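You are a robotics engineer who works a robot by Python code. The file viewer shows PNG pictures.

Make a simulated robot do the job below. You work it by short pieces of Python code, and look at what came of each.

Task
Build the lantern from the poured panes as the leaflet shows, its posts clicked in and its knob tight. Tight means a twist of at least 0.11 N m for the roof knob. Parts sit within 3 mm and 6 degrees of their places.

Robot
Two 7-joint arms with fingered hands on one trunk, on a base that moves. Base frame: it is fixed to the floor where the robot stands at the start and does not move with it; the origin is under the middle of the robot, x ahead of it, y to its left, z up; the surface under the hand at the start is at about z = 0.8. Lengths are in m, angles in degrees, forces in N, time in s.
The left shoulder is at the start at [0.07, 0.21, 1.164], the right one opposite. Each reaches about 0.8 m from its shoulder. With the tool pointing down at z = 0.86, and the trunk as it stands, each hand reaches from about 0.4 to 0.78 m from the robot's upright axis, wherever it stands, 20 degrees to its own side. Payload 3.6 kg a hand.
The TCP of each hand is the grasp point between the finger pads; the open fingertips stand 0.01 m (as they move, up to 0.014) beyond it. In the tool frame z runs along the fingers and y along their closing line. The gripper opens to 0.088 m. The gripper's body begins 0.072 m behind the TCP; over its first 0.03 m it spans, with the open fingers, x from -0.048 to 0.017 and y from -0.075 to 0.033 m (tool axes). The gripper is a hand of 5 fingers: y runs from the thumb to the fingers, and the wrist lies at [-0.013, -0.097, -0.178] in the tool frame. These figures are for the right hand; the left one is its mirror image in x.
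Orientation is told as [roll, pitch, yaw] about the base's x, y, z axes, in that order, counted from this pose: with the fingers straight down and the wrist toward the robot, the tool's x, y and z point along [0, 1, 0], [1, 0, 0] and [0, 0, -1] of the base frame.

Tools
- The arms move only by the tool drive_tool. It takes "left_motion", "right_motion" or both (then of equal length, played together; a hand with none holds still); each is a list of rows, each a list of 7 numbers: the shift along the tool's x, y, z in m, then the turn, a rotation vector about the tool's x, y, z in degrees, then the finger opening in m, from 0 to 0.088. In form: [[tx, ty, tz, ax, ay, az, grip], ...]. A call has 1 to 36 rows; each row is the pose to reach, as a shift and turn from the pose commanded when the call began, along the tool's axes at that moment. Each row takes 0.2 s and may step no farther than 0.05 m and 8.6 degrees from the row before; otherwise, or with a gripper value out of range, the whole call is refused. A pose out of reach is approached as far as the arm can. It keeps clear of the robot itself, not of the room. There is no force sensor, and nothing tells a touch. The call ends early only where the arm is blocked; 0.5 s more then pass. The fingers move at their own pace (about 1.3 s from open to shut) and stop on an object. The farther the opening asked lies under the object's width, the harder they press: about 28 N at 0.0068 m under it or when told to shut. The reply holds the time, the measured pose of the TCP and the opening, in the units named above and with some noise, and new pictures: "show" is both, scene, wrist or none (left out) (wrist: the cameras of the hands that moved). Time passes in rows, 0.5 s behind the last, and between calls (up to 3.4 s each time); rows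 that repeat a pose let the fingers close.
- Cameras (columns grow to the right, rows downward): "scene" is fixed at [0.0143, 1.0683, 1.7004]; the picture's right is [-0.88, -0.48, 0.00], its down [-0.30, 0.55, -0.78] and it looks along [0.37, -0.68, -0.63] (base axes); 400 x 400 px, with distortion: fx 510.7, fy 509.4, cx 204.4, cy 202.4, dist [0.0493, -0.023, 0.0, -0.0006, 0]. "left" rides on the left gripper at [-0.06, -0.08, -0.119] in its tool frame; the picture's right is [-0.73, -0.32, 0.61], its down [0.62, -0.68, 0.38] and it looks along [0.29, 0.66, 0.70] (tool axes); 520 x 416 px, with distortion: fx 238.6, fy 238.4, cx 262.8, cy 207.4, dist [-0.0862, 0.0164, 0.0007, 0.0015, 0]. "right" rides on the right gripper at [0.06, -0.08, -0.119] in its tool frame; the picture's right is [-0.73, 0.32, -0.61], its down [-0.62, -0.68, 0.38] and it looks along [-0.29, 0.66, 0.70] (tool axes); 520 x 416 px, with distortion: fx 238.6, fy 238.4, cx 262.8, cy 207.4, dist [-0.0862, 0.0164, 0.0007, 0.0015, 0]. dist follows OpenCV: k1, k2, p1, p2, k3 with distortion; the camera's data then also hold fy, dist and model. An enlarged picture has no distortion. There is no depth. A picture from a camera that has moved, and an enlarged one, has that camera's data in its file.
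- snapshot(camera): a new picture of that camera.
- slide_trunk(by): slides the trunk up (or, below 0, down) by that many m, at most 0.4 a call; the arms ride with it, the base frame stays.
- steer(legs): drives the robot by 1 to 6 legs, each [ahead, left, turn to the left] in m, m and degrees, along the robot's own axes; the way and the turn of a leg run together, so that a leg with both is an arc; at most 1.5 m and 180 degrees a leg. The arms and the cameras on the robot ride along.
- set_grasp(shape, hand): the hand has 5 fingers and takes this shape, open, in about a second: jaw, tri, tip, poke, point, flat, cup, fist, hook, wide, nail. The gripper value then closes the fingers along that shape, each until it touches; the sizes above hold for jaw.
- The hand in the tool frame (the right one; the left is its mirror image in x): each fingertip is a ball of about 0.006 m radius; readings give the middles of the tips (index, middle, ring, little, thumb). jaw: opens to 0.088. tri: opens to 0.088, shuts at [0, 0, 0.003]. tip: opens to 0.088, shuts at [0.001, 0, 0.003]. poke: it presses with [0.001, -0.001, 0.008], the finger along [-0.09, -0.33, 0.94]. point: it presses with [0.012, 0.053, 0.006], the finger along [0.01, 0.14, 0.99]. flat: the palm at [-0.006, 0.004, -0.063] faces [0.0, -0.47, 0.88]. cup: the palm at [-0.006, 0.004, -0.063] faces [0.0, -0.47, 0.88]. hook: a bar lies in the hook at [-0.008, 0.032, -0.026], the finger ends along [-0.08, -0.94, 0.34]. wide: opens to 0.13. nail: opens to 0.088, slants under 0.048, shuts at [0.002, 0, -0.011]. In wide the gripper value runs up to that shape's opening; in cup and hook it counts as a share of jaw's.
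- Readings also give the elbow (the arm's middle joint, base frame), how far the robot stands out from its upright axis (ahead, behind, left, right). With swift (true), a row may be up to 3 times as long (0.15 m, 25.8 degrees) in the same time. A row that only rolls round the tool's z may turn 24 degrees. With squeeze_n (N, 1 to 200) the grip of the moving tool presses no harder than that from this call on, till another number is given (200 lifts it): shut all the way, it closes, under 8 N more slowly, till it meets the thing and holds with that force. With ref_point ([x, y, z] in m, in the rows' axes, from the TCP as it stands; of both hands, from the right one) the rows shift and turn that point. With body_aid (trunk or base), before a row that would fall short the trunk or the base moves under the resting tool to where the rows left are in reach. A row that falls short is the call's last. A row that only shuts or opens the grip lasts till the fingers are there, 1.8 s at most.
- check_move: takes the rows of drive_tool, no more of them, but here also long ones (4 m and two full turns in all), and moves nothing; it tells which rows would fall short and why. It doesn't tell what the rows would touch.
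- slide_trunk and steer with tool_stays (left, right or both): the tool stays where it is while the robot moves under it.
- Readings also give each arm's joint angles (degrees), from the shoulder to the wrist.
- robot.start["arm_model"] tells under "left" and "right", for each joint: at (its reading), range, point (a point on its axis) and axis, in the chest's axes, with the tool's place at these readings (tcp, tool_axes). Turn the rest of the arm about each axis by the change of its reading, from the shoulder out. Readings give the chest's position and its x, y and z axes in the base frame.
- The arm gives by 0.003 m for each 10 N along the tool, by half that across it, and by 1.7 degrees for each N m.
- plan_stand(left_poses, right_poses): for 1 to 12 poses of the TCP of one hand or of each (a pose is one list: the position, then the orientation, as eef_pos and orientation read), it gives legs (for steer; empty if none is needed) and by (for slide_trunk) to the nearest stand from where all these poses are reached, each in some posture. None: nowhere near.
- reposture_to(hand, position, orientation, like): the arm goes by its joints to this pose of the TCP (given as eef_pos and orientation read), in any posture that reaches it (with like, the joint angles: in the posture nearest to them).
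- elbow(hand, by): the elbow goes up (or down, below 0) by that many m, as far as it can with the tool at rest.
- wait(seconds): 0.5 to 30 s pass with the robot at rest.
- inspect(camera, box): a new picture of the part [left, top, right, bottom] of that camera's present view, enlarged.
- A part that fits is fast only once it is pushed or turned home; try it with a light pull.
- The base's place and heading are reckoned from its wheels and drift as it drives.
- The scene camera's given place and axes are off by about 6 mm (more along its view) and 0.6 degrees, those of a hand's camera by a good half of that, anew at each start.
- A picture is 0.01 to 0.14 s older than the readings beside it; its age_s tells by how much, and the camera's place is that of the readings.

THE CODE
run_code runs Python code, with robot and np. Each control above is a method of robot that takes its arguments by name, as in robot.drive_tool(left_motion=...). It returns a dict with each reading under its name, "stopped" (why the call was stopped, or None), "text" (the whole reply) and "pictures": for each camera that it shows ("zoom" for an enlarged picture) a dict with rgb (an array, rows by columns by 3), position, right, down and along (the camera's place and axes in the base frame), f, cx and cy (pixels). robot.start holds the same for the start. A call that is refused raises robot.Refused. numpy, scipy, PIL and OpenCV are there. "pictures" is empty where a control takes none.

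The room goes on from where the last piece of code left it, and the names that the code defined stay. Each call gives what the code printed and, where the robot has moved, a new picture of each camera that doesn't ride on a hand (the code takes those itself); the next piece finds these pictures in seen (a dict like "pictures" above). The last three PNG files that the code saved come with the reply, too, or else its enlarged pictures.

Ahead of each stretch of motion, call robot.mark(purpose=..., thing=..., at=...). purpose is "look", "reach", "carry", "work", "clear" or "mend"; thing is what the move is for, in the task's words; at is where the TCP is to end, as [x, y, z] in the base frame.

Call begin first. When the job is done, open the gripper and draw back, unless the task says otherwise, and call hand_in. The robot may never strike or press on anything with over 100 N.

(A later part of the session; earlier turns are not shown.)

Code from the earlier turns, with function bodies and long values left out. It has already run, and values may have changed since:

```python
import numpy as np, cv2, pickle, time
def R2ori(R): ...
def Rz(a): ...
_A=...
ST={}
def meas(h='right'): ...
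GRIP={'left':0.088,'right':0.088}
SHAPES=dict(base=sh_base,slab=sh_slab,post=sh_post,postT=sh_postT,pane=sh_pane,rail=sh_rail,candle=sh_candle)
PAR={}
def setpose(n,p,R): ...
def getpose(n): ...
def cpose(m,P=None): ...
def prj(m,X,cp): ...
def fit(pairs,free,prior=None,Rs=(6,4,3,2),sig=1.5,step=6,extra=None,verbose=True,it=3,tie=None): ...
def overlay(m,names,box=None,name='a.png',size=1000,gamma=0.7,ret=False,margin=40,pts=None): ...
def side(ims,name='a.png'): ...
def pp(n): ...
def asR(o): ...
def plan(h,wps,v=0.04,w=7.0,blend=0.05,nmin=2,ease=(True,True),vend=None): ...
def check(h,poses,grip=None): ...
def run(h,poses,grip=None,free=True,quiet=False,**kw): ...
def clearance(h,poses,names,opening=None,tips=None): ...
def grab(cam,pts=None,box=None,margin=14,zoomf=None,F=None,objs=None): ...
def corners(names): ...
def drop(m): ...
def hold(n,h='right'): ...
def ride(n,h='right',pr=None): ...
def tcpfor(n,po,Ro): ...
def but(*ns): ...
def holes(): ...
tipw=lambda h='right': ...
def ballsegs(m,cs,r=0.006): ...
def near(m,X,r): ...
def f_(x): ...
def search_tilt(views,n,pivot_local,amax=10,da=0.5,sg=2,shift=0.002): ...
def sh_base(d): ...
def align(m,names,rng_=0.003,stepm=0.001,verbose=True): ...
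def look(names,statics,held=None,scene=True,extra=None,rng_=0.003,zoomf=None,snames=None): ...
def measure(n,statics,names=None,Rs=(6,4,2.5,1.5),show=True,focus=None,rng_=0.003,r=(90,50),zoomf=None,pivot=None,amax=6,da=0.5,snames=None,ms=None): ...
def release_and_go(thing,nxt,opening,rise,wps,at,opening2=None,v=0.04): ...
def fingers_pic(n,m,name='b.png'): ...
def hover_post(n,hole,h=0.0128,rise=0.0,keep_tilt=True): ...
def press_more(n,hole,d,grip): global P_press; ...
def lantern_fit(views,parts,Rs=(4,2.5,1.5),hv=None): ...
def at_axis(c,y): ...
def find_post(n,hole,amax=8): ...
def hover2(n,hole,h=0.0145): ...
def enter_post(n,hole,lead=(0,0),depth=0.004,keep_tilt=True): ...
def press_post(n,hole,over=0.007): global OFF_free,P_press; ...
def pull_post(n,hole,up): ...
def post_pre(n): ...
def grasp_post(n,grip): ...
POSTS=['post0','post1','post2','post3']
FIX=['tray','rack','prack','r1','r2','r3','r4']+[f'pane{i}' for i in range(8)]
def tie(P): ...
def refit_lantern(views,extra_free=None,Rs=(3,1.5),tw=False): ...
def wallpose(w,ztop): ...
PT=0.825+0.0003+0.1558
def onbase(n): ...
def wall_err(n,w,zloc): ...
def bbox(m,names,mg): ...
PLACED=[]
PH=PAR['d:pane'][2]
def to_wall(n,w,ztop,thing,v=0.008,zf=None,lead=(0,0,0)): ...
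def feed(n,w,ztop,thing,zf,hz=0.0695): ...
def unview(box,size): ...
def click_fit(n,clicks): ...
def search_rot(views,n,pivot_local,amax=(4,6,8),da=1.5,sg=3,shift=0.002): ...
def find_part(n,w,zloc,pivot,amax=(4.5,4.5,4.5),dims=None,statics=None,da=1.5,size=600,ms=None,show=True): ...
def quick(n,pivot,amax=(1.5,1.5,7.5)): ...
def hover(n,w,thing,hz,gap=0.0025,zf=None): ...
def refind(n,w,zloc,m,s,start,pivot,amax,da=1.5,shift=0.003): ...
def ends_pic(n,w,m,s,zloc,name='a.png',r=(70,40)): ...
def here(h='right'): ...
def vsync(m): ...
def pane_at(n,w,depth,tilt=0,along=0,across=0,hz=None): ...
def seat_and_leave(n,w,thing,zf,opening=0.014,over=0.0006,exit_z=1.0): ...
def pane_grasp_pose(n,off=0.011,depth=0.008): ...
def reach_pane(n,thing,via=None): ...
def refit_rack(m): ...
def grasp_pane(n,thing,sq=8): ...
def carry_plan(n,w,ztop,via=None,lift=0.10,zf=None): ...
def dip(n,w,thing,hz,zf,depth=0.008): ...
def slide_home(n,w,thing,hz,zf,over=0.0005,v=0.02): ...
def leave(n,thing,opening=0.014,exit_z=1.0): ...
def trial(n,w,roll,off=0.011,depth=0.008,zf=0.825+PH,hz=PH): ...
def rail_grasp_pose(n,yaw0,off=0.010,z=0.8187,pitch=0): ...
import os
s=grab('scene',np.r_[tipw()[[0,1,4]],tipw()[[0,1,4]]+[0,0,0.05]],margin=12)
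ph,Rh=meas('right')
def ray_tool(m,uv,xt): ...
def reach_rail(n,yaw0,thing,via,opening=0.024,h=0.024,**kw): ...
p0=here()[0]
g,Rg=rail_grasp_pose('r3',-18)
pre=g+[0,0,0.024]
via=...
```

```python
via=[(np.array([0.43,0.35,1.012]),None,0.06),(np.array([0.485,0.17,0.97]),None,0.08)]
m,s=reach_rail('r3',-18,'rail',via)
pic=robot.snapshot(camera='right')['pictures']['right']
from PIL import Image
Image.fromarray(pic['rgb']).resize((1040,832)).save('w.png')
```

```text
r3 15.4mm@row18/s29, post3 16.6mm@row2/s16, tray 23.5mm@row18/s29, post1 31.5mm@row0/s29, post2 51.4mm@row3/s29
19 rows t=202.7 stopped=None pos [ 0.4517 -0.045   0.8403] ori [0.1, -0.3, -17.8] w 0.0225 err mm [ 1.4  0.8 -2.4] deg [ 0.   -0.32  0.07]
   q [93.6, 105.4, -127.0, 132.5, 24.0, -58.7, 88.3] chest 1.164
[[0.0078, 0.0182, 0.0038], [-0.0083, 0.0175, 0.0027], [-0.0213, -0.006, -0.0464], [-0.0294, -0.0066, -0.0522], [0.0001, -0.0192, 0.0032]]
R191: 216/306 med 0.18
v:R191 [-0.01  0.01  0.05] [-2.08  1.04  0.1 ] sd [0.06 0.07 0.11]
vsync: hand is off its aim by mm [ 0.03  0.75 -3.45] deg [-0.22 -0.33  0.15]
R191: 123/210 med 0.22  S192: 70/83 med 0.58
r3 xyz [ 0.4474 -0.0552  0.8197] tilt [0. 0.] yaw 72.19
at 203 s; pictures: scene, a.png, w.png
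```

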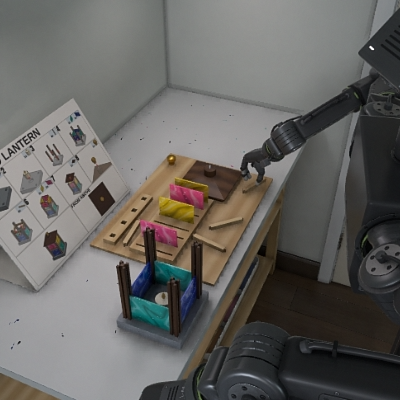

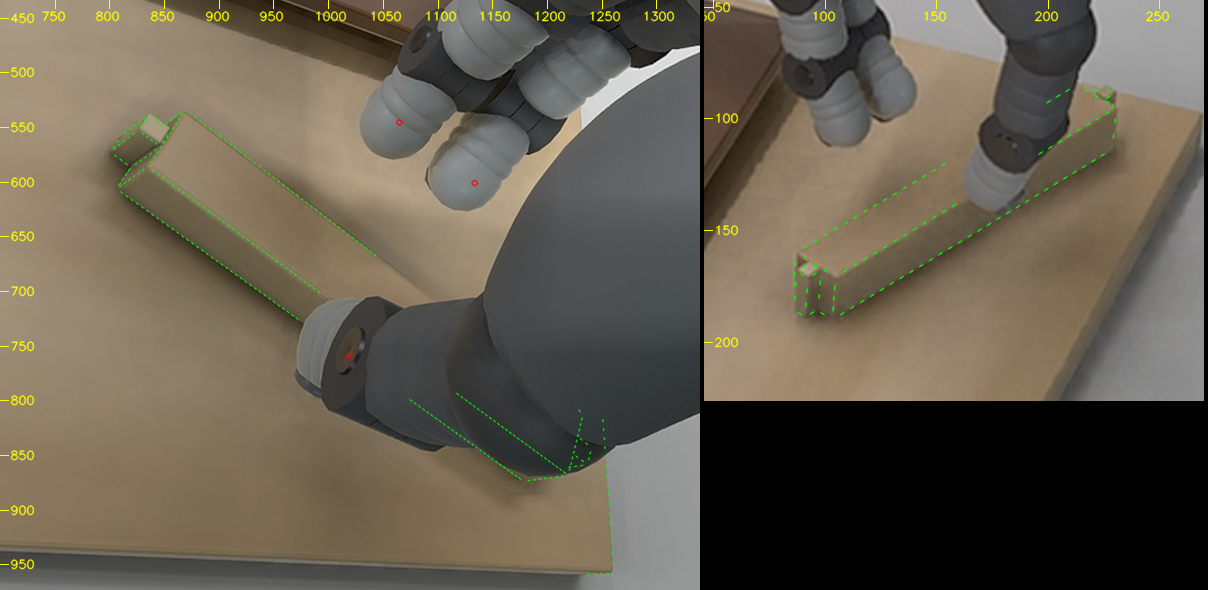

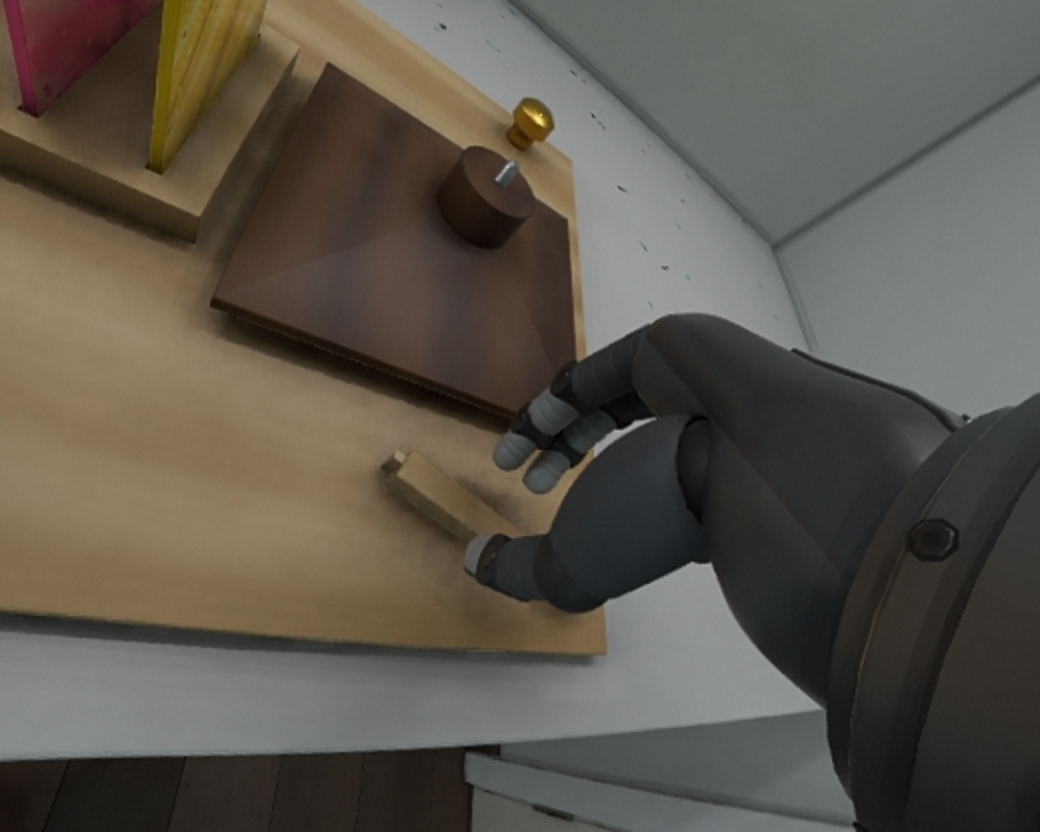

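```python
Xr=np.array([[0.571+a,-0.008+b,z] for a in(-0.09,0.09) for b in(-0.09,0.09) for z in(0.808,0.88)]+[[0.74,-0.05,0.85],[0.74,-0.02,0.85]])
MR=grab('right',np.r_[Xr,corners(['pane7','r3'])]); align(MR,FIX); 
SR=grab('scene',Xr)
overlay(MR,FIX,size=1300); 
print(os.popen("grep -n -A60 'class Shape' /workdir/runs/start0/lib*.py | head -130").read())
print(SHAPES.keys())
```

```text
R193: 668/849 med 0.25
v:R193 [ 0.05  0.05 -0.01] [-2.08  1.07  0.14] sd [0.05 0.05 0.08]
/workdir/runs/start0/lib4.py:3:class Shape:
/workdir/runs/start0/lib4.py-4-    def __init__(s): s.E=[]; s.N=[]; s.B=[]; s.C=[]
/workdir/runs/start0/lib4.py-5-    def edge(s,a,b,n1,n2=None): s.E.append([a,b]); s.N.append([n1,n1 if n2 is None else n2])
/workdir/runs/start0/lib4.py-6-    def box(s,lo,hi,edges='xyz',skip_bottom=False,occl=True):
/workdir/runs/start0/lib4.py-7-        lo=np.array(lo,float); hi=np.array(hi,float)
/workdir/runs/start0/lib4.py-8-        if occl: s.B.append((lo,hi))
/workdir/runs/start0/lib4.py-9-        I=np.eye(3)
/workdir/runs/start0/lib4.py-10-        for k in range(3):
/workdir/runs/start0/lib4.py-11-            if 'xyz'[k] not in edges: continue
/workdir/runs/start0/lib4.py-12-            i,j=(k+1)%3,(k+2)%3
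/workdir/runs/start0/lib4.py-13-            for si in (0,1):
/workdir/runs/start0/lib4.py-14-                for sj in (0,1):
/workdir/runs/start0/lib4.py-15-                    if skip_bottom and ((i==2 and si==0) or (j==2 and sj==0)): continue
/workdir/runs/start0/lib4.py-16-                    a=lo.copy(); a[i]=(lo,hi)[si][i]; a[j]=(lo,hi)[sj][j]; b=a.copy(); b[k]=hi[k]
/workdir/runs/start0/lib4.py-17-                    s.edge(a,b,I[i]*(2*si-1),I[j]*(2*sj-1))
/workdir/runs/start0/lib4.py-18-    def rect(s,cx,cy,hx,hy,z,n=(0,0,1)):
/workdir/runs/start0/lib4.py-19-        c=[(cx-hx,cy-hy,z),(cx+hx,cy-hy,z),(cx+hx,cy+hy,z),(cx-hx,cy+hy,z)]
/workdir/runs/start0/lib4.py-20-        for i in range(4): s.edge(c[i],c[(i+1)%4],n)
/workdir/runs/start0/lib4.py-21-    def circle(s,r,z,top=True,n=32,c=(0,0),hole=False):
/workdir/runs/start0/lib4.py-22-        for i in range(n):
/workdir/runs/start0/lib4.py-23-            a,b=2*np.pi*i/n,2*np.pi*(i+1)/n; m=(a+b)/2; k=r/np.cos(np.pi/n)**0.67
/workdir/runs/start0/lib4.py-24-            nz=(0,0,1 if top else -1)
/workdir/runs/start0/lib4.py-25-            s.edge((c[0]+k*np.cos(a),c[1]+k*np.sin(a),z),(c[0]+k*np.cos(b),c[1]+k*np.sin(b),z),nz,nz if hole else (np.cos(m),np.sin(m),0))
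/workdir/runs/start0/lib4.py-26-    def cyl(s,r,z0,z1,top=True,bottom=True,sil=True):
/workdir/runs/start0/lib4.py-27-        if top: s.circle(r,z1,True)
/workdir/runs/start0/lib4.py-28-        if bottom: s.circle(r,z0,False)
/workdir/runs/start0/lib4.py-29-        if sil: s.C.append((r,z0,z1))
/workdir/runs/start0/lib4.py-30-        k=r*0.7; s.B.append((np.array([-k,-k,z0]),np.array([k,k,z1])))
/workdir/runs/start0/lib4.py-31-        for a,b in((0.92,0.38),(0.38,0.92)): s.B.append((np.array([-r*a,-r*b,z0]),np.array([r*a,r*b,z1])))
/workdir/runs/start0/lib4.py-32-    def done(s): s.E=np.array(s.E,float); s.N=np.array(s.N,float); return s
/workdir/runs/start0/lib4.py-33-def sh_base(d):
/workdir/runs/start0/lib4.py-34-    a,h,o,hs,r=d; s=Shape(); s.box([-a,-a,-h],[a,a,0],skip_bottom=True)
/workdir/runs/start0/lib4.py-35-    for x in(-1,1):
/workdir/runs/start0/lib4.py-36-        for y in(-1,1): s.rect(x*o,y*o,hs,hs,0)
/workdir/runs/start0/lib4.py-37-    s.circle(r,0,hole=True); return s.done()
/workdir/runs/start0/lib4.py-38-def sh_slab(d):
/workdir/runs/start0/lib4.py-39-    s=Shape(); s.box([-d[0],-d[1],-d[2]],[d[0],d[1],0],skip_bottom=True); return s.done()
/workdir/runs/start0/lib4.py-40-def sh_post(d,tenon=False):
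/workdir/runs/start0/lib4.py-41-    w,g,t,c,H=d[:5]; s=Shape()   # half width, half groove, inner edge of rib top, half core, height
/workdir/runs/start0/lib4.py-42-    for x in(-1,1):
/workdir/runs/start0/lib4.py-43-        for y in(-1,1):
/workdir/runs/start0/lib4.py-44-            lo=[min(x*g,x*w),min(y*g,y*w),0]; hi=[max(x*g,x*w),max(y*g,y*w),H-0.004]; s.B.append((np.array(lo),np.array(hi)))
/workdir/runs/start0/lib4.py-45-            s.edge((x*w,y*w,0),(x*w,y*w,H),(x,0,0),(0,y,0))
/workdir/runs/start0/lib4.py-46-            s.edge((x*w,y*g,0),(x*w,y*g,H-0.006),(x,0,0),(x,0,0)); s.edge((x*g,y*w,0),(x*g,y*w,H-0.006),(0,y,0),(0,y,0))
/workdir/runs/start0/lib4.py-47-            s.edge((x*w,y*g,0),(x*w,y*w,0),(x,0,0),(0,0,-1)); s.edge((x*g,y*w,0),(x*w,y*w,0),(0,y,0),(0,0,-1))
/workdir/runs/start0/lib4.py-48-            s.rect(x*(w+t)/2,y*(w+t)/2,(w-t)/2,(w-t)/2,H)
/workdir/runs/start0/lib4.py-49-    s.B.append((np.array([-c,-c,0]),np.array([c,c,H]))); s.rect(0,0,c,c,H)
/workdir/runs/start0/lib4.py-50-    if tenon: s.box([-d[5],-d[5],-d[6]],[d[5],d[5],0])
/workdir/runs/start0/lib4.py-51-    return s.done()
/workdir/runs/start0/lib4.py-52-def sh_postT(d): return sh_post(d,True)
/workdir/runs/start0/lib4.py-53-def sh_pane(d):
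/workdir/runs/start0/lib4.py-54-    s=Shape(); s.box([-d[0],-d[1],-d[2]],[d[0],d[1],0]); return s.done()
/workdir/runs/start0/lib4.py-55-def sh_rail(d):
/workdir/runs/start0/lib4.py-56-    L,w,h,LT,wt,zt=d; s=Shape(); s.box([-L,-w,-h],[L,w,0])
/workdir/runs/start0/lib4.py-57-    s.box([L,-wt,-h+zt],[LT,wt,-zt]); s.box([-LT,-wt,-h+zt],[-L,wt,-zt]); return s.done()
/workdir/runs/start0/lib4.py-58-def sh_candle(d):
/workdir/runs/start0/lib4.py-59-    s=Shape(); s.cyl(d[0],0,d[1]); return s.done()
/workdir/runs/start0/lib4.py-60-SHAPES=dict(base=sh_base,slab=sh_slab,post=sh_post,postT=sh_postT,pane=sh_pane,rail=sh_rail,candle=sh_candle)
/workdir/runs/start0/lib4.py-61-PAR={}; OBJ={}      # PAR['d:kind'] dims, PAR['o:name'] = [x,y,z,rx,ry,yaw] (m, rad), OBJ[name]=(shape,dimskey)
/workdir/runs/start0/lib4.py-62-def poseR(v): return rv([v[3],v[4],0])@rv([0,0,v[5]])
/workdir/runs/start0/lib4.py-63-def setpose(n,p,R):

dict_keys(['base', 'slab', 'post', 'postT', 'pane', 'rail', 'candle', 'ring'])
at 203 s; pictures: a.png
```

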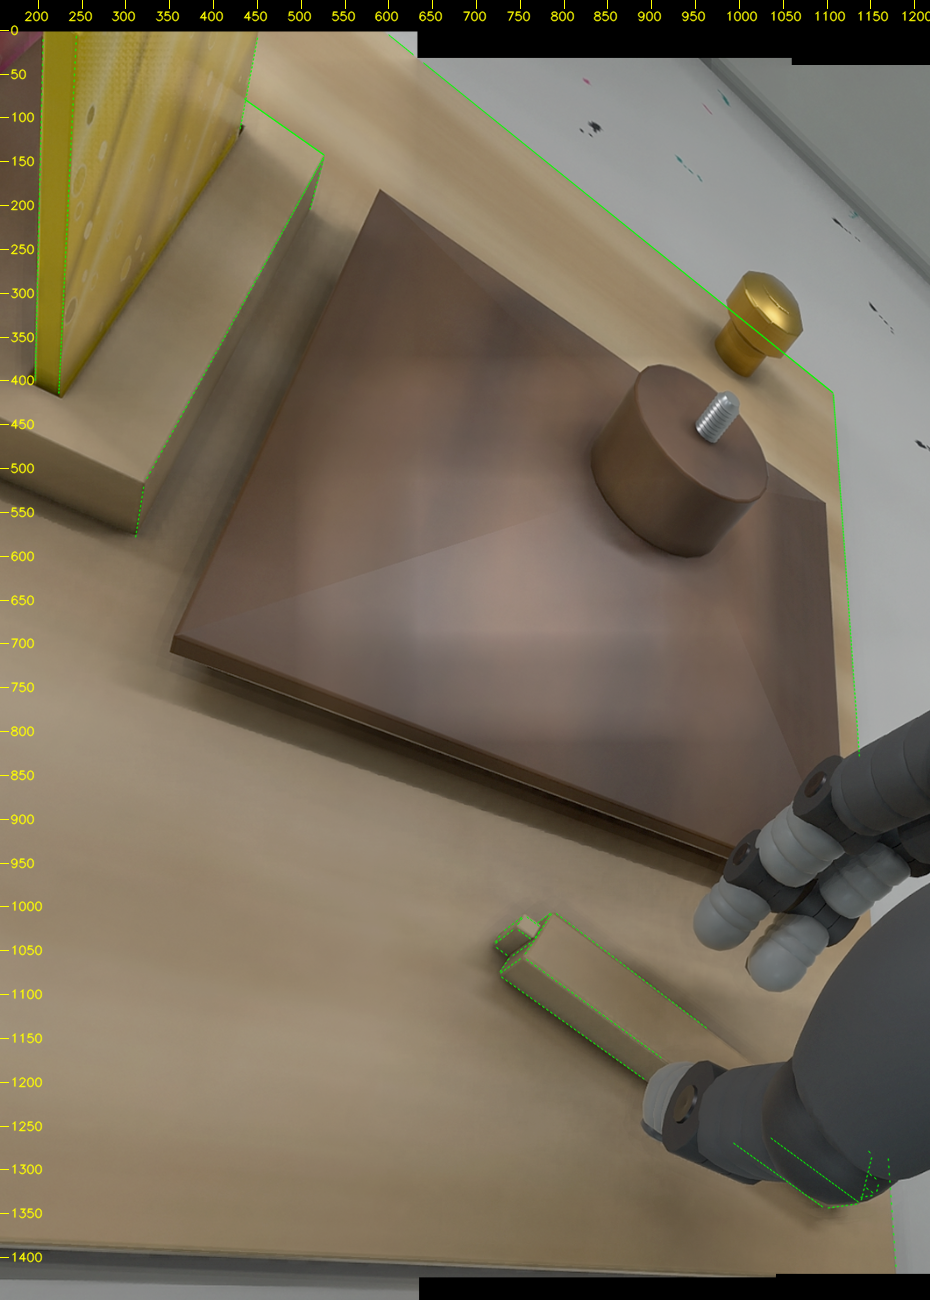

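```python
p,R=getpose('r3'); e=p+R@np.array([0.047,0,-0.005])
m2=grab('right',np.array([e+[0.012,0.012,0.008],e-[0.012,0.012,0.008],e+[0.012,-0.012,0],e+[-0.012,0.012,0]]),margin=3,zoomf=8); PAR['v:'+m2['id']]=PAR['v:'+MR['id']].copy()
side([overlay(m2,[],size=600,ret=True),overlay(m2,['r3'],size=600,ret=True)]); drop(m2)
```

```text
at 203 s; pictures: a.png
```

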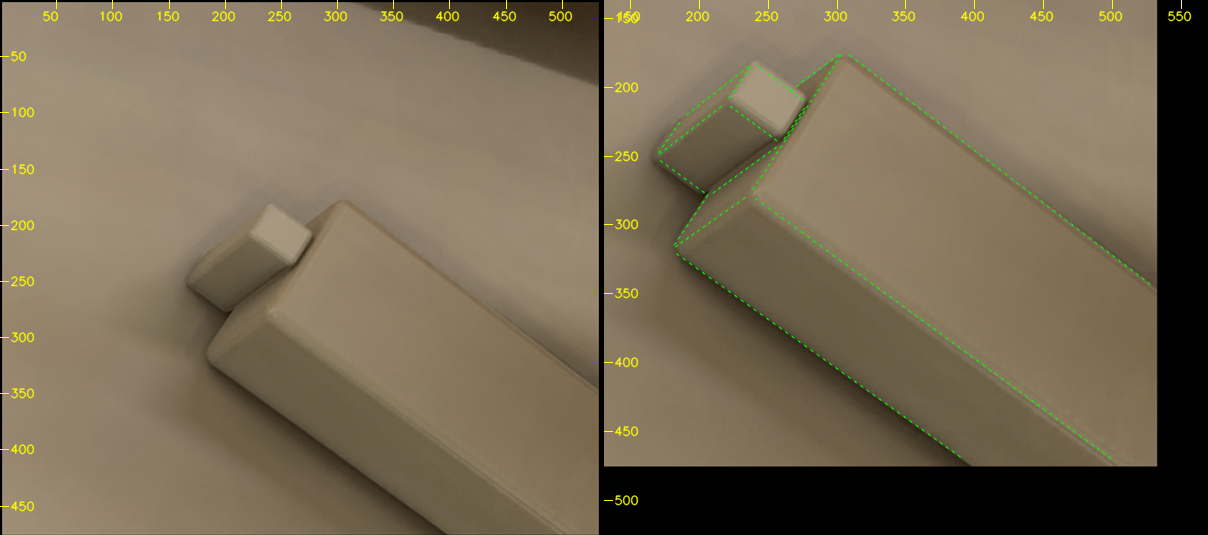

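```python
def grasp_rail(n,yaw0,thing,grip=0.005,sq=10,z=0.8194,op=None,**kw):
    g,Rg=rail_grasp_pose(n,yaw0,z=z,**kw); robot.mark(purpose='reach',thing=thing,at=[float(v) for v in g])
    ps=plan('right',[(g+[0,0,0.014],Rg,0.004),(g,Rg)],v=0.012)
    run('right',ps+[ps[-1]],[op or GRIP['right']]*len(ps)+[grip],free=False,squeeze_n=sq); print(ST['right_fingertips'])
    FIX.remove(n)
    X=corners([n]); X=np.r_[X+[0.06,0.06,0],X-[0.06,0.06,0],X+[0.06,-0.06,0],X-[0.06,-0.06,0]]
    m=grab('right',X); s=grab('scene',corners([n])); align(m,FIX+['base']+POSTS); vsync(m)
    print(search_rot([m,s],n,[0,0,-0.005],(3,1.5,4.5),1.5))
    fit([(m,n),(s,n)],{'o:'+n:range(6)},Rs=(6,4,2)); print(pp(n)); hold(n)
    side([overlay(m,[n],size=600,ret=True,box=bbox(m,[n],60),pts=prj(m,tipw(),cpose(m))),overlay(s,[n],size=500,ret=True)]); drop(m); drop(s); return m,s
m,s=grasp_rail('r3',-18,'rail')
RH=PAR['d:rail'][2]; zr=0.825+PH+RH
ps,pt=carry_plan('r3','near',PT+0.008+RH,via=[(np.array([0.485,0.15,0.99]),None,0.08),(np.array([0.43,0.35,1.03]),None,0.06)],lift=0.06,zf=zr); print(np.round([p for p,_ in ps],3))
```

```text
7 rows t=205.5 stopped=None pos [ 0.4512 -0.0458  0.8209] ori [0.5, 0.0, -17.8] w 0.0092 err mm [ 1.1 -0.2  1.5] deg [ 0.48 -0.15  0.01]
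   q [87.5, 101.9, -126.1, 129.9, 20.1, -55.6, 94.5] chest 1.165
[[0.0079, 0.0086, 0.0031], [-0.0076, 0.0113, 0.0028], [-0.0206, -0.0058, -0.0496], [-0.0301, -0.0076, -0.0553], [-0.0003, -0.0096, 0.0023]]
R196: 103/109 med 0.06
v:R196 [-0.02  0.06  0.05] [-2.37  0.57 -0.15] sd [0.16 0.16 0.18]
vsync: hand is off its aim by mm [0.18 0.2  0.49] deg [ 0.29 -0.02  0.03]
(array([ 0.002, -0.001,  0.   ]), np.float64(0.0), np.float64(1.5), np.float64(4.5))
R196: 106/157 med 0.17  S197: 45/55 med 0.49
r3 xyz [ 0.4487 -0.0553  0.8206] tilt [ 0.64 -0.64] yaw 78.00
r3 in hand: mm [-9.91  1.55 -0.79] tilt/turn deg [-0.02 -0.8  95.79]
29 [  -0.5186    0.487  -179.8406] right hand would fall short: row 12, 13, 14, 15, 16, 17, 18, 19, 20, 21, 22, 23, 24, 25, 26, 27, 28, 29, 30, 31, 32, 33, 34, 35 (row 12: joint 2, 6 at its end (1 is at the shoulder); short by 0.019 m and 7.0 degrees; another posture of the arm reache
hand: tray 9.2mm@row0/s29, post3 26.0mm@row25/s29, post1 44.7mm@row28/s42, post2 70.5mm@row23/s16, pane7 71.2mm@row6/s29
down: pane5 4.1mm@row5/s29, post1 7.9mm@row5/s88, post3 16.7mm@row5/s71, pane0 32.7mm@row5/s29, post2 41.8mm@row5/s96
part: post1 8.8mm@row26, post3 8.8mm@row26, tray 55.8mm@row0, pane7 56.1mm@row3, pane6 66.1mm@row4
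[[ 0.45  -0.045  0.827]
 [ 0.45  -0.045  0.846]
 [ 0.452 -0.037  0.875]
 [ 0.456 -0.012  0.899]
 [ 0.461  0.014  0.913]
 [ 0.465  0.037  0.926]
 [ 0.469  0.057  0.938]
 [ 0.472  0.076  0.949]
 [ 0.475  0.095  0.959]
 [ 0.477  0.112  0.967]
 [ 0.477  0.13   0.975]
 [ 0.477  0.147  0.982]
 [ 0.476  0.164  0.989]
 [ 0.474  0.181  0.994]
 [ 0.471  0.199  0.999]
 [ 0.467  0.216  1.003]
 [ 0.462  0.234  1.007]
 [ 0.457  0.252  1.01 ]
 [ 0.452  0.27   1.014]
 [ 0.447  0.289  1.018]
 [ 0.441  0.309  1.022]
 [ 0.435  0.329  1.024]
 [ 0.427  0.35   1.025]
 [ 0.417  0.372  1.024]
 [ 0.405  0.396  1.021]
 [ 0.393  0.417  1.017]
 [ 0.383  0.435  1.013]
 [ 0.379  0.443  1.005]
 [ 0.379  0.443  1.   ]]
at 206 s; pictures: scene, a.png
```

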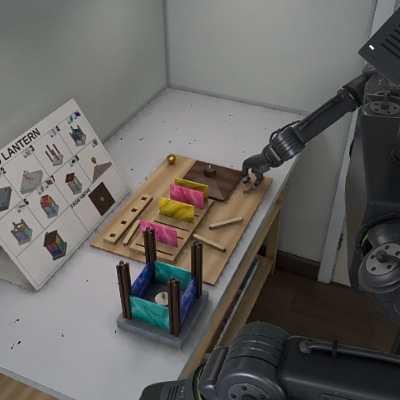

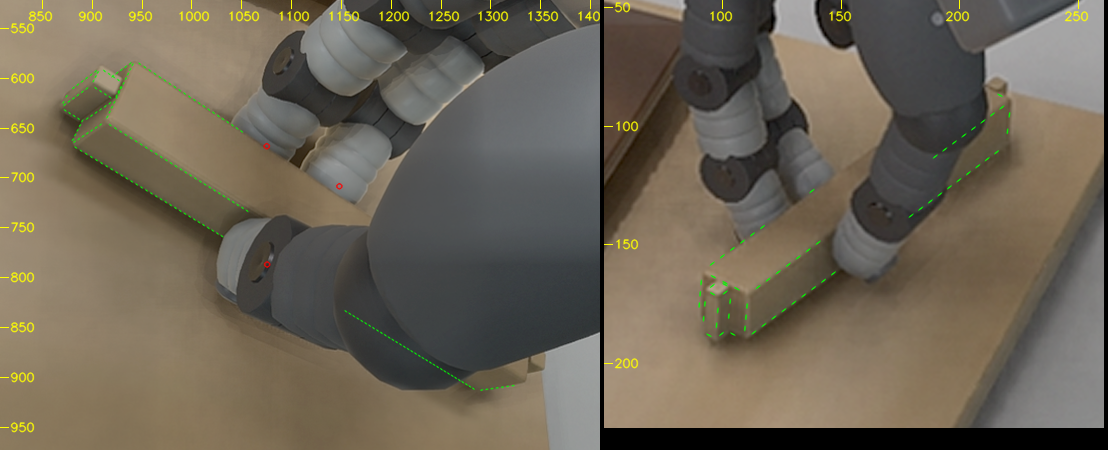

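```python
def flip_for(n,w):
    p,Rw=wallpose(w,PT); pt,Rt=tcpfor(n,p,Rw)
    if not -45<R2ori(Rt)[2]<135:
        q,R=getpose(n); setpose(n,q,R@Rz(180)); hold(n)
flip_for('r3','near')
via=[(np.array([0.485,0.15,0.99]),None,0.08),(np.array([0.44,0.35,1.03]),None,0.06)]
for w in ['far','near']:
    ps,pt=carry_plan('r3',w,PT+0.010+RH,via=via,lift=0.06,zf=zr)
print(np.round([p for p,_ in ps],3))
print(os.popen("grep -n -A48 '^def fit' /workdir/runs/start0/lib[4-7].py | head -150").read())
print(os.popen("grep -n -A40 '^def samples' /workdir/runs/start0/lib[4-7].py | head -100").read())
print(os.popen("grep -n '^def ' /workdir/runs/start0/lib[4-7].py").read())
```

```text
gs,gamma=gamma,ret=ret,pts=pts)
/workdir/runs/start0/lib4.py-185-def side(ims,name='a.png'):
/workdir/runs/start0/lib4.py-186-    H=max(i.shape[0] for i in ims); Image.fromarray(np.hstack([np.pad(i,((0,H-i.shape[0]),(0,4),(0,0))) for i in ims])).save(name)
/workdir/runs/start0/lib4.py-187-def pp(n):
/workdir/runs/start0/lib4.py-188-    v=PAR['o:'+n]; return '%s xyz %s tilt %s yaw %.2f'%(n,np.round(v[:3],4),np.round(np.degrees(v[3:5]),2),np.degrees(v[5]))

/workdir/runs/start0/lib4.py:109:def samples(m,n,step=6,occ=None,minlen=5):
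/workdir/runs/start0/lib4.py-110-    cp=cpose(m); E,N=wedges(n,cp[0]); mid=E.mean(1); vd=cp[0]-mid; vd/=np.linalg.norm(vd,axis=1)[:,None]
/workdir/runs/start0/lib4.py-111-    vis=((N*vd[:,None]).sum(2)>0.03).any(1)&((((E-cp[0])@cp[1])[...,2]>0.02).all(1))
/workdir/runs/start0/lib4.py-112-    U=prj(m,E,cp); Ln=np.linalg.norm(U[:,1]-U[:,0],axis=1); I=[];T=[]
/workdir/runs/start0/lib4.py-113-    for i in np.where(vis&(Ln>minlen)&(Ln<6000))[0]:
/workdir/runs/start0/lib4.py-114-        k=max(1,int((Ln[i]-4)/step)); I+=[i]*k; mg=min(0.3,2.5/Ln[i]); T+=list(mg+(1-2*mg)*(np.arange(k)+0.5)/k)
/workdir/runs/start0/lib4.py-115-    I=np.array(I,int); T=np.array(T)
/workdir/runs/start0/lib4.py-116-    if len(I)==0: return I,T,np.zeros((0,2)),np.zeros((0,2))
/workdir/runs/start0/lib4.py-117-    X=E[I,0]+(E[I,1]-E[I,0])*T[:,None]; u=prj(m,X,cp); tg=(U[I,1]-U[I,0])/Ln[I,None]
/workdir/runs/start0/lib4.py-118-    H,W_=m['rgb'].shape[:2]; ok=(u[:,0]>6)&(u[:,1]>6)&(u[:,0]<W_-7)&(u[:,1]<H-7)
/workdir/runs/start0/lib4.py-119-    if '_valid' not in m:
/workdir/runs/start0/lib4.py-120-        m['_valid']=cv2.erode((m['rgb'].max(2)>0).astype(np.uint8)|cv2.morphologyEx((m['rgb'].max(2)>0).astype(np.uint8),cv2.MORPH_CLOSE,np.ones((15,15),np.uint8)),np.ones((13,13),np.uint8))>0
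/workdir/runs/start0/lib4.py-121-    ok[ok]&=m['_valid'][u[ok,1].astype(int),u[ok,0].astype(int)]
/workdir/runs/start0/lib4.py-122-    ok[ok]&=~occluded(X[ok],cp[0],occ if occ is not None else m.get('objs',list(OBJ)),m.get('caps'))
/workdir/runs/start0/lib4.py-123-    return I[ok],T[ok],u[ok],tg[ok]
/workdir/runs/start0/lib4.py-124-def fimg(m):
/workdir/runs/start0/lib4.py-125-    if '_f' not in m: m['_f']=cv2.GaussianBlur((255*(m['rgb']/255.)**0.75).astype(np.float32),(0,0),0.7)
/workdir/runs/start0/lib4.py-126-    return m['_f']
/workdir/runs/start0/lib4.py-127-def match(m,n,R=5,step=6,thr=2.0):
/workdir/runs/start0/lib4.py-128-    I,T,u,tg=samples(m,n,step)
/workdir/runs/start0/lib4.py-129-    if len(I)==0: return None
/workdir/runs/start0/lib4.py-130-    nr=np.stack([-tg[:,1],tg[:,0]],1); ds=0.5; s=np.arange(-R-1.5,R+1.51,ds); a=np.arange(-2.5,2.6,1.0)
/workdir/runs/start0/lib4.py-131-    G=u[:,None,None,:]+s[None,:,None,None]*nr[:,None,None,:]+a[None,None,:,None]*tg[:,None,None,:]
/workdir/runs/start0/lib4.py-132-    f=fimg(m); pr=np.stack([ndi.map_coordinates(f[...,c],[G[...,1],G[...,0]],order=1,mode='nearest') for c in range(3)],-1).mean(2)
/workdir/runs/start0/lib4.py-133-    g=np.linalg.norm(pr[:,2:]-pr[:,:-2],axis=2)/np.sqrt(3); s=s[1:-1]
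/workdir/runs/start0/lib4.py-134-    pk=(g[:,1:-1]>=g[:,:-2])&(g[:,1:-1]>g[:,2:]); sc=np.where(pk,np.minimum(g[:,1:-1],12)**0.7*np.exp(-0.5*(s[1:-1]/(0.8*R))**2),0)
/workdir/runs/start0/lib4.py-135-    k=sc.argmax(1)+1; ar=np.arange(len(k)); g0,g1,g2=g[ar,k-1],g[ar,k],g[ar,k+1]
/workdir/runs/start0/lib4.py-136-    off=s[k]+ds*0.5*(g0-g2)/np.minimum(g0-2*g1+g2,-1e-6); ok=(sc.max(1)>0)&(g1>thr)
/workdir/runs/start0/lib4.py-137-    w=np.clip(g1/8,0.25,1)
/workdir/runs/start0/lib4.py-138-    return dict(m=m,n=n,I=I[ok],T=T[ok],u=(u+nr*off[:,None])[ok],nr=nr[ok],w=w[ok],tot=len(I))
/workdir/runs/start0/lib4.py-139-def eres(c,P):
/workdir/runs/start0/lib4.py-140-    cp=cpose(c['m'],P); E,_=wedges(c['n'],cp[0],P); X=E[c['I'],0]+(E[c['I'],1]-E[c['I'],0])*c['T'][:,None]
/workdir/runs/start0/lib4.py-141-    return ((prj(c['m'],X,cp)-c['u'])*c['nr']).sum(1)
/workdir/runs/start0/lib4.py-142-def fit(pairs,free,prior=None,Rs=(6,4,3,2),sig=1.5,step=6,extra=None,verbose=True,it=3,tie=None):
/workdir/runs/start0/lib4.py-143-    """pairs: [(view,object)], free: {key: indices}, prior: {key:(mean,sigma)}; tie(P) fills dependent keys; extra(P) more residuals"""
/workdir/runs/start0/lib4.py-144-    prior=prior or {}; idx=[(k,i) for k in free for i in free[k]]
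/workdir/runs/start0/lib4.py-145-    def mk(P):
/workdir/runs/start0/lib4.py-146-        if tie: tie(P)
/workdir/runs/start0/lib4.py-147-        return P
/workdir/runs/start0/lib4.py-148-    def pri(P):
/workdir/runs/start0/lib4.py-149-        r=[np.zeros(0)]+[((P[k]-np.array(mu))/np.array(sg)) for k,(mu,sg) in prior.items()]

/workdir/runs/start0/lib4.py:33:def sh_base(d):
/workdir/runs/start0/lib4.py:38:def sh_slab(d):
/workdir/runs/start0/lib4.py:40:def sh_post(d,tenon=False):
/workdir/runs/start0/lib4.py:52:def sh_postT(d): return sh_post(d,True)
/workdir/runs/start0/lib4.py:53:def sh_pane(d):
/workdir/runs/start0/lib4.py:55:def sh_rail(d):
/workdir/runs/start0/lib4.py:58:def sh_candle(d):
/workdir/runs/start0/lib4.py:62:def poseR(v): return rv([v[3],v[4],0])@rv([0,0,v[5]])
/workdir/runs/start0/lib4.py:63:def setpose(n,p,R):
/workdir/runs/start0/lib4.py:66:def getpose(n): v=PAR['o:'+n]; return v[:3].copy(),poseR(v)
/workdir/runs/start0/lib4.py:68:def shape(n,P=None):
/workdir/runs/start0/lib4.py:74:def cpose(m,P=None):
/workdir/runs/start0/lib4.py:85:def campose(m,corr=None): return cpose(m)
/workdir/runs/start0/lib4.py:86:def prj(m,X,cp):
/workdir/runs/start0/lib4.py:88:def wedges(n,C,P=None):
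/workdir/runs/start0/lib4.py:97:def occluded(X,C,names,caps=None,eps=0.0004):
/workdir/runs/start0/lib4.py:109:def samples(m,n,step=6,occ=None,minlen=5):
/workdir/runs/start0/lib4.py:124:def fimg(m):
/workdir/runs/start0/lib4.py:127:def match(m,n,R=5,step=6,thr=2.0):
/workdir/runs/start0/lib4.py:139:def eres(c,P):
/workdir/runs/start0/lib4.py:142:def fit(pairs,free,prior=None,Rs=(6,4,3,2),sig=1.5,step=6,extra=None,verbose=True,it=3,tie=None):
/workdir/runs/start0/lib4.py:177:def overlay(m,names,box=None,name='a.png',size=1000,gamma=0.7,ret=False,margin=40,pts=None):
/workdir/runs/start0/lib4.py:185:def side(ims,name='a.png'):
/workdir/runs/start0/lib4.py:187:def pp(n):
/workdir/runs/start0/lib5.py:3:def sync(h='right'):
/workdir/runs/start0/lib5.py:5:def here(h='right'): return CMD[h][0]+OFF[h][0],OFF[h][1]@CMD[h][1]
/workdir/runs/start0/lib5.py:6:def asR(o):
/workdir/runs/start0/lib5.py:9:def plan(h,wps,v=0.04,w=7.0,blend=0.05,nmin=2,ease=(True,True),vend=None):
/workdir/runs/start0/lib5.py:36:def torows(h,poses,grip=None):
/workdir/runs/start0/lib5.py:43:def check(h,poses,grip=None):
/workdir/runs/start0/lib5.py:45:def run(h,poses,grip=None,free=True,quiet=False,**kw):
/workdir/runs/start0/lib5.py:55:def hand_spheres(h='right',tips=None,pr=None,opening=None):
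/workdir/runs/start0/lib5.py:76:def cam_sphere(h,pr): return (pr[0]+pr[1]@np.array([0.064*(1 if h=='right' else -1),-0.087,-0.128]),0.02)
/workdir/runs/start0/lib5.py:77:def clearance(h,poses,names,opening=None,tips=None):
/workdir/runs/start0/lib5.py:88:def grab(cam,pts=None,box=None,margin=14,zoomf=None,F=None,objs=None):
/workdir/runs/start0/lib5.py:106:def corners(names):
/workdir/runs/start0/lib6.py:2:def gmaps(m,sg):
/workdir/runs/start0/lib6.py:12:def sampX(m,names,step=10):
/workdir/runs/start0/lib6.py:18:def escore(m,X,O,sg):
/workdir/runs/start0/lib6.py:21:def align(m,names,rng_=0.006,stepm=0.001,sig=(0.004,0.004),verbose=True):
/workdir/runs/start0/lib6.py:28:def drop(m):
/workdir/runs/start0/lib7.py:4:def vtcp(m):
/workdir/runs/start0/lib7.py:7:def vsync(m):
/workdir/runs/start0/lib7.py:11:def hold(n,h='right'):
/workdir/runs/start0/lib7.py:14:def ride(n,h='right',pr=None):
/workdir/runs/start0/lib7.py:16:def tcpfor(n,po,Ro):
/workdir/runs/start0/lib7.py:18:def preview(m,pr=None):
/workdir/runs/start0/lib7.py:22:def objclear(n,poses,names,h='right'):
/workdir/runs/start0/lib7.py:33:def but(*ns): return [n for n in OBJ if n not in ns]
at 206 s; pictures: scene
```

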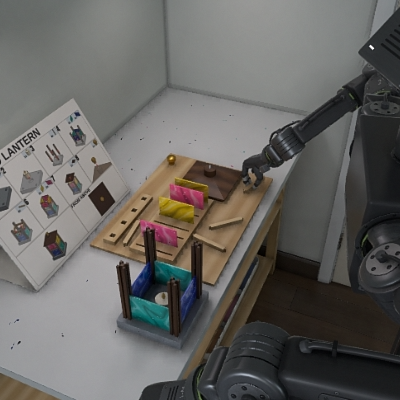

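```python
for w in ['far','near']:
    ps,pt=carry_plan('r3',w,PT+0.010+RH,via=via,lift=0.06,zf=zr)
print(np.round([p for p,_ in ps],3)[::2])
```

```text
20 [-0.5186  0.487   0.1594] right hand would fall short: row 13, 14, 15, 16, 17, 18, 19, 20, 21, 22, 23, 24, 25, 26 (row 13: joint 2, 6 at its end (1 is at the shoulder); short by 0.012 m and 0.0 degrees; another posture of the arm reaches the last pose; with body_aid the robot
hand: tray 9.0mm@row0/s29, post0 29.0mm@row19/s29, post2 31.9mm@row15/s42, post3 61.8mm@row14/s16, pane7 69.6mm@row5/s29
down: pane2 2.9mm@row5/s29, post2 7.4mm@row5/s87, post0 16.7mm@row5/s71, pane3 32.8mm@row5/s29, post1 41.8mm@row5/s96
part: post0 10.7mm@row17, post2 10.7mm@row17, tray 54.1mm@row0, post3 62.1mm@row11, pane7 64.1mm@row3
20 [-0.5186  0.487   0.1594] right hand would fall short: row 13, 14, 15, 16, 17, 18, 19, 20, 21, 22, 23, 24, 25, 26 (row 13: joint 2, 6 at its end (1 is at the shoulder); short by 0.012 m and 0.0 degrees; another posture of the arm reaches the last pose; with body_aid the robot
hand: tray 9.0mm@row0/s29, post1 28.5mm@row19/s29, post3 32.9mm@row15/s16, post2 63.5mm@row14/s29, pane7 69.6mm@row5/s29
down: pane5 3.1mm@row5/s29, post3 7.4mm@row5/s87, post1 16.7mm@row5/s71, pane3 30.2mm@row5/s29, pane0 45.9mm@row5/s60
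part: post1 10.7mm@row17, post3 10.7mm@row17, tray 54.1mm@row0, post2 59.7mm@row11, pane7 64.1mm@row3
[[ 0.45  -0.045  0.827]
 [ 0.452 -0.038  0.873]
 [ 0.462  0.022  0.918]
 [ 0.474  0.089  0.956]
 [ 0.477  0.16   0.987]
 [ 0.466  0.234  1.007]
 [ 0.449  0.308  1.021]
 [ 0.422  0.38   1.025]
 [ 0.39   0.437  1.017]
 [ 0.376  0.462  1.007]]
at 206 s; pictures: scene
```

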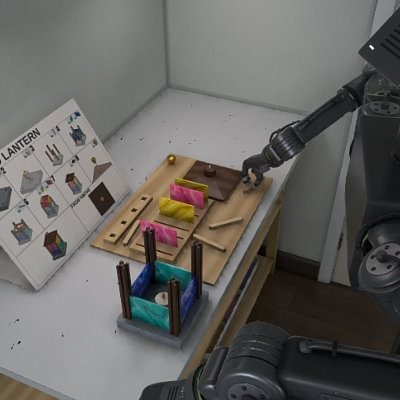

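```python
p0,Rh=here(); p,Rw=wallpose('near',PT+0.010+RH); pt,Rt=tcpfor('r3',p,Rw)
fin=[(pt-[0,0,d],Rt) for d in np.linspace(0.02,PT+0.010+RH-zr,6)]
for vx,vz,yaw in [(0.485,0.93,None),(0.53,0.97,None),(0.57,0.97,None),(0.485,0.97,15),(0.485,0.97,30),(0.53,0.97,15),(0.53,0.97,30),(0.45,0.92,None),(0.45,0.92,15)]:
    v_=[(np.array([vx,0.16,vz]),None if yaw is None else asR(yaw),0.08),(np.array([0.5*(vx+0.39),0.35,1.025]),None if yaw is None else asR(yaw*0.7),0.06)]
    ps=plan('right',[(p0+[0,0,0.05],Rh,0.04)]+v_+[(pt+[0,0,0.012],Rt,0.012),(pt,Rt)])
    c=check('right',ps+fin); print(vx,vz,yaw,len(ps),c[:26] if c.startswith('every') else c[c.find('('):c.find('(')+110])
```

```text
0.485 0.93 None 19 every row is in reach
righ
0.53 0.97 None 20 every row is in reach
righ
0.57 0.97 None 21 every row is in reach
righ
0.485 0.97 15 20 every row is in reach
righ
0.485 0.97 30 21 every row is in reach
righ
0.53 0.97 15 20 every row is in reach
righ
0.53 0.97 30 21 every row is in reach
righ
0.45 0.92 None 19 every row is in reach
righ
0.45 0.92 15 19 (row 9: joint 4 at its end (1 is at the shoulder); short by 0.04 m and 1.0 degrees; another posture of the arm
at 206 s; pictures: scene
```

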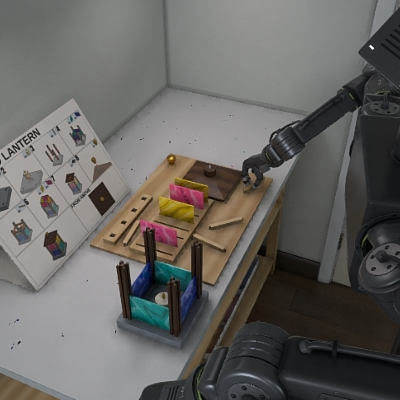

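```python
via=[(np.array([0.52,0.16,0.965]),asR(5),0.08),(np.array([0.455,0.35,1.028]),asR(5),0.06)]
ps,pt=carry_plan('r3','near',PT+0.010+RH,via=via,lift=0.05,zf=zr)
assert check('right',ps).startswith('every')
robot.mark(purpose='carry',thing='rail',at=[float(pt[0]),float(pt[1]),float(zr)])
run('right',ps,free=False); ride('r3'); print(ST['right_fingertips'])
m,s=find_part('r3','near',-RH,[0,0,-0.005],amax=(6,4.5,7.5))
```

```text
20 [-0.5186  0.487   0.1594] every row is in reach
hand: tray 9.1mm@row0/s29, post1 28.5mm@row19/s29, post3 33.8mm@row15/s16, pane7 43.2mm@row5/s29, pane6 52.1mm@row6/s29
down: pane5 3.1mm@row5/s29, post3 7.4mm@row5/s87, post1 16.7mm@row5/s71, pane3 30.2mm@row5/s29, pane0 45.9mm@row5/s60
part: post1 10.7mm@row17, post3 10.7mm@row17, pane7 43.4mm@row3, pane6 46.1mm@row3, post2 50.7mm@row11
20 rows t=210.1 stopped=None pos [0.3748 0.4628 1.0039] ori [-0.4, 0.7, 0.1] w 0.0082 err mm [-0.7  0.1  2.3] deg [ 0.12  0.21 -0.06]
   q [122.5, -1.4, -112.8, 110.1, 83.8, -79.7, 127.4] chest 1.165
[[0.0077, 0.0088, 0.0043], [-0.0059, 0.0105, 0.002], [-0.0206, -0.0047, -0.0544], [-0.031, -0.004, -0.0589], [-0.0003, -0.0096, 0.0023]]
R198: 1845/2098 med 0.36
v:R198 [0.   0.12 0.05] [-0.09  0.33  0.02] sd [0.04 0.03 0.06]
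vsync: hand is off its aim by mm [0.49 0.23 2.08] deg [ 0.    0.24 -0.25]
search (array([-0.002,  0.001,  0.002]), np.float64(-4.5), np.float64(-3.0), np.float64(-4.5))
R198: 116/198 med 0.59  S199: 55/70 med 0.56
vsync: hand is off its aim by mm [-0.07  0.02  0.02] deg [ 0.   -0.01  0.02]
r3 xyz [0.3756 0.454  1.0065] tilt [-2.47  1.91] yaw -88.19 sd [0.24 0.1  0.42]
r3 in hand: mm [-9.   -0.39 -2.65] tilt/turn deg [ -2.47  -0.56 -88.12]
ends (along,across,over tops) mm [-0.71  1.68 11.92] [-1.05 -5.33 16.05]  lean out of plane 2.16 deg
at 210 s; pictures: scene, a.png
```

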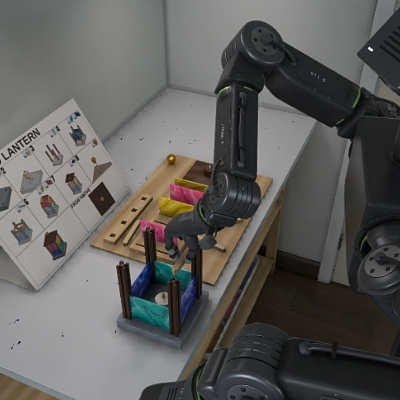

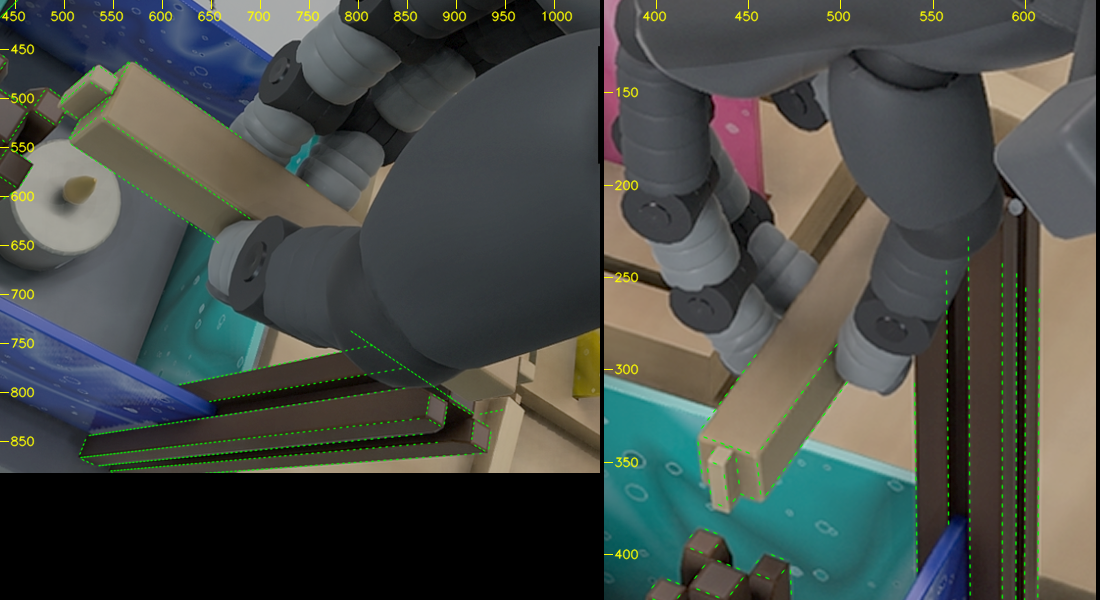

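```python
pic=robot.snapshot(camera='left')['pictures']['left']
Image.fromarray(pic['rgb']).resize((1040,832)).save('w.png'); print(meas('left'))
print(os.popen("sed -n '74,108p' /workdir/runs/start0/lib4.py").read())
```

```text
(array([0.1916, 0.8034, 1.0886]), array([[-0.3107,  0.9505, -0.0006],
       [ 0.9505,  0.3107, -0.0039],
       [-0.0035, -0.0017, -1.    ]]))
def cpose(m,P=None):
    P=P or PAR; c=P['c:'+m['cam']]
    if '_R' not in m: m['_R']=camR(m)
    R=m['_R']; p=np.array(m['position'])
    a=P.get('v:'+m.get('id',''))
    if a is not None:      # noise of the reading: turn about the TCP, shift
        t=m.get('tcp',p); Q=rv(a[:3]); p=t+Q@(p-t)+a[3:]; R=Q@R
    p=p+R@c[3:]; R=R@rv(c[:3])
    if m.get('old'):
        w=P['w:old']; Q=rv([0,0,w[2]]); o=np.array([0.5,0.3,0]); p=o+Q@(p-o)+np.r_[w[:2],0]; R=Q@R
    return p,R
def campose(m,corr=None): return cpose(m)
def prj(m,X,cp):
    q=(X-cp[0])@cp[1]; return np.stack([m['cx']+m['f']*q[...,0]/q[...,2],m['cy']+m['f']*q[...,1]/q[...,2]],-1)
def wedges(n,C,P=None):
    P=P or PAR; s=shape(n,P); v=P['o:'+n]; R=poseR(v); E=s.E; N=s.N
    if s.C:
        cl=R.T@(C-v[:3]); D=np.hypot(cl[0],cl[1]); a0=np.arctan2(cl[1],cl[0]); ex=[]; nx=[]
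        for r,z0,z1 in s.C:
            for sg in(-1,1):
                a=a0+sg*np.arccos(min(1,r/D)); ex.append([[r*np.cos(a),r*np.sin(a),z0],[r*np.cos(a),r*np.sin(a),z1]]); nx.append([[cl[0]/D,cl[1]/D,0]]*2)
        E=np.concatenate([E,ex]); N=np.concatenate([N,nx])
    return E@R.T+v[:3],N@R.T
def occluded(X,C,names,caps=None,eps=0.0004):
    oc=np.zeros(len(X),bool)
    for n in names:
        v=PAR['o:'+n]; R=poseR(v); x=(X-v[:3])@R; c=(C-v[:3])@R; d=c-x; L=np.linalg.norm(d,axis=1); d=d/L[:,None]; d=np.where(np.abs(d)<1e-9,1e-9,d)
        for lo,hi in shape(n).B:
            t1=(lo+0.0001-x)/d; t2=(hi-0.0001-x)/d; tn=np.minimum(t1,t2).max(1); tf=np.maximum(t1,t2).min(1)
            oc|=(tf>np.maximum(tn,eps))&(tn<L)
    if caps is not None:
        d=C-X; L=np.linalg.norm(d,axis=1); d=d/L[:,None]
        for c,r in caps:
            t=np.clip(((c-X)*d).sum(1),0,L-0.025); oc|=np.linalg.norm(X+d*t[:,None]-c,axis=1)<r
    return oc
at 210 s; pictures: w.png
```

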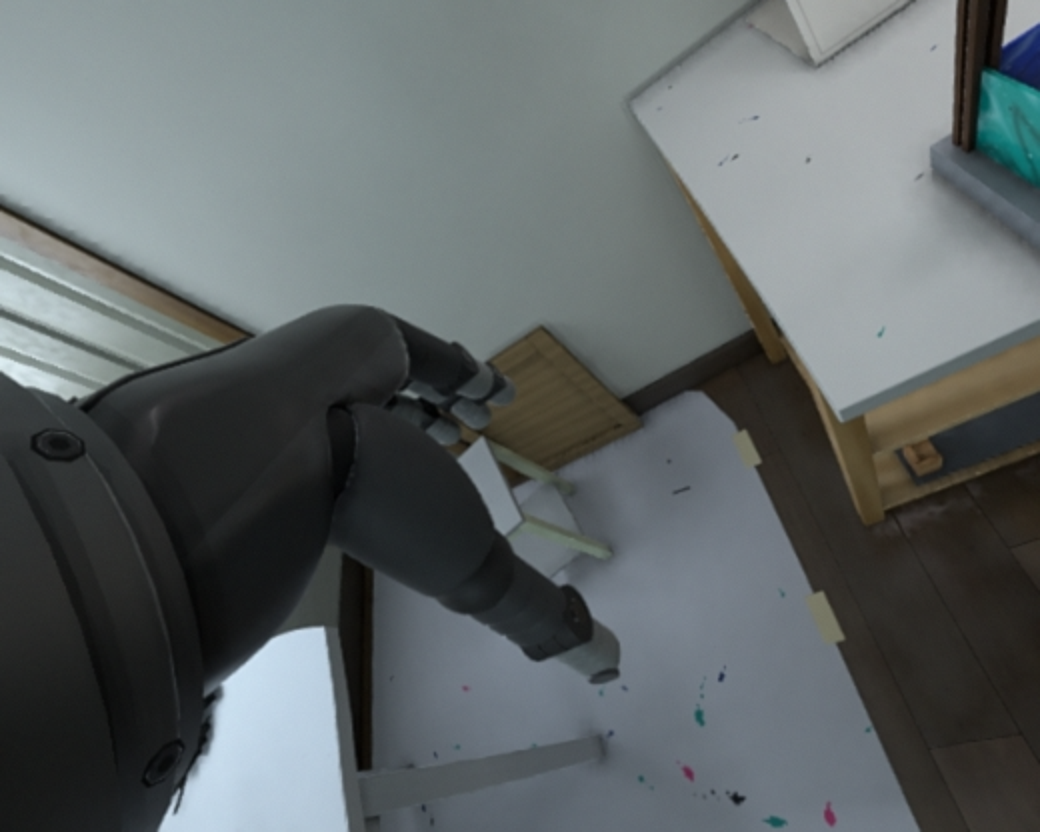

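```python
def refine_rail(n,w,m,s,show=True,shrink=0.002):
    m2=grab('right',corners([n]),zoomf=6,margin=6); PAR['v:'+m2['id']]=PAR['v:'+m['id']].copy()
    st=['base']+POSTS+FIX+PLACED
    # the readings behind this picture are the same as for m
    for v in(m2,s):
        if not v.get('shrunk'): v['caps']=[(c,r-shrink) for c,r in v['caps']]; v['shrunk']=True
    k='v:'+m2['id']; fit([(m2,o) for o in st],{k:range(6)},{k:(PAR[k].copy(),[0.002]*3+[0.0005]*3)},Rs=(4,2),verbose=False,it=2)
    sd=fit([(m2,n),(s,n)],{'o:'+n:range(6)},Rs=(8,5,3,2),step=4,sig=1.0)
    print(pp(n),'sd',np.round(np.array(sd['o:'+n][:3])*1000,2),np.round(np.degrees(sd['o:'+n][3:]),2)); hold(n); wall_err(n,w,-RH)
    if show: side([overlay(m2,[n],size=800,ret=True,margin=30),overlay(s,[n],size=600,ret=True,margin=25)])
    drop(m2); drop(s); return m2
m2=refine_rail('r3','near',m,s)
```

```text
R200: 224/449 med 0.78  S199: 79/109 med 0.76
r3 xyz [0.3761 0.4536 1.0057] tilt [-1.95  2.25] yaw -87.92 sd [0.06 0.03 0.1 ] [0.09 0.17 0.06]
r3 in hand: mm [-9.42  0.16 -1.83] tilt/turn deg [ -2.32   0.12 -87.85]
ends (along,across,over tops) mm [-0.37  1.88 11.57] [-0.64 -4.68 14.76]  lean out of plane 2.44 deg
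at 210 s; pictures: a.png
```

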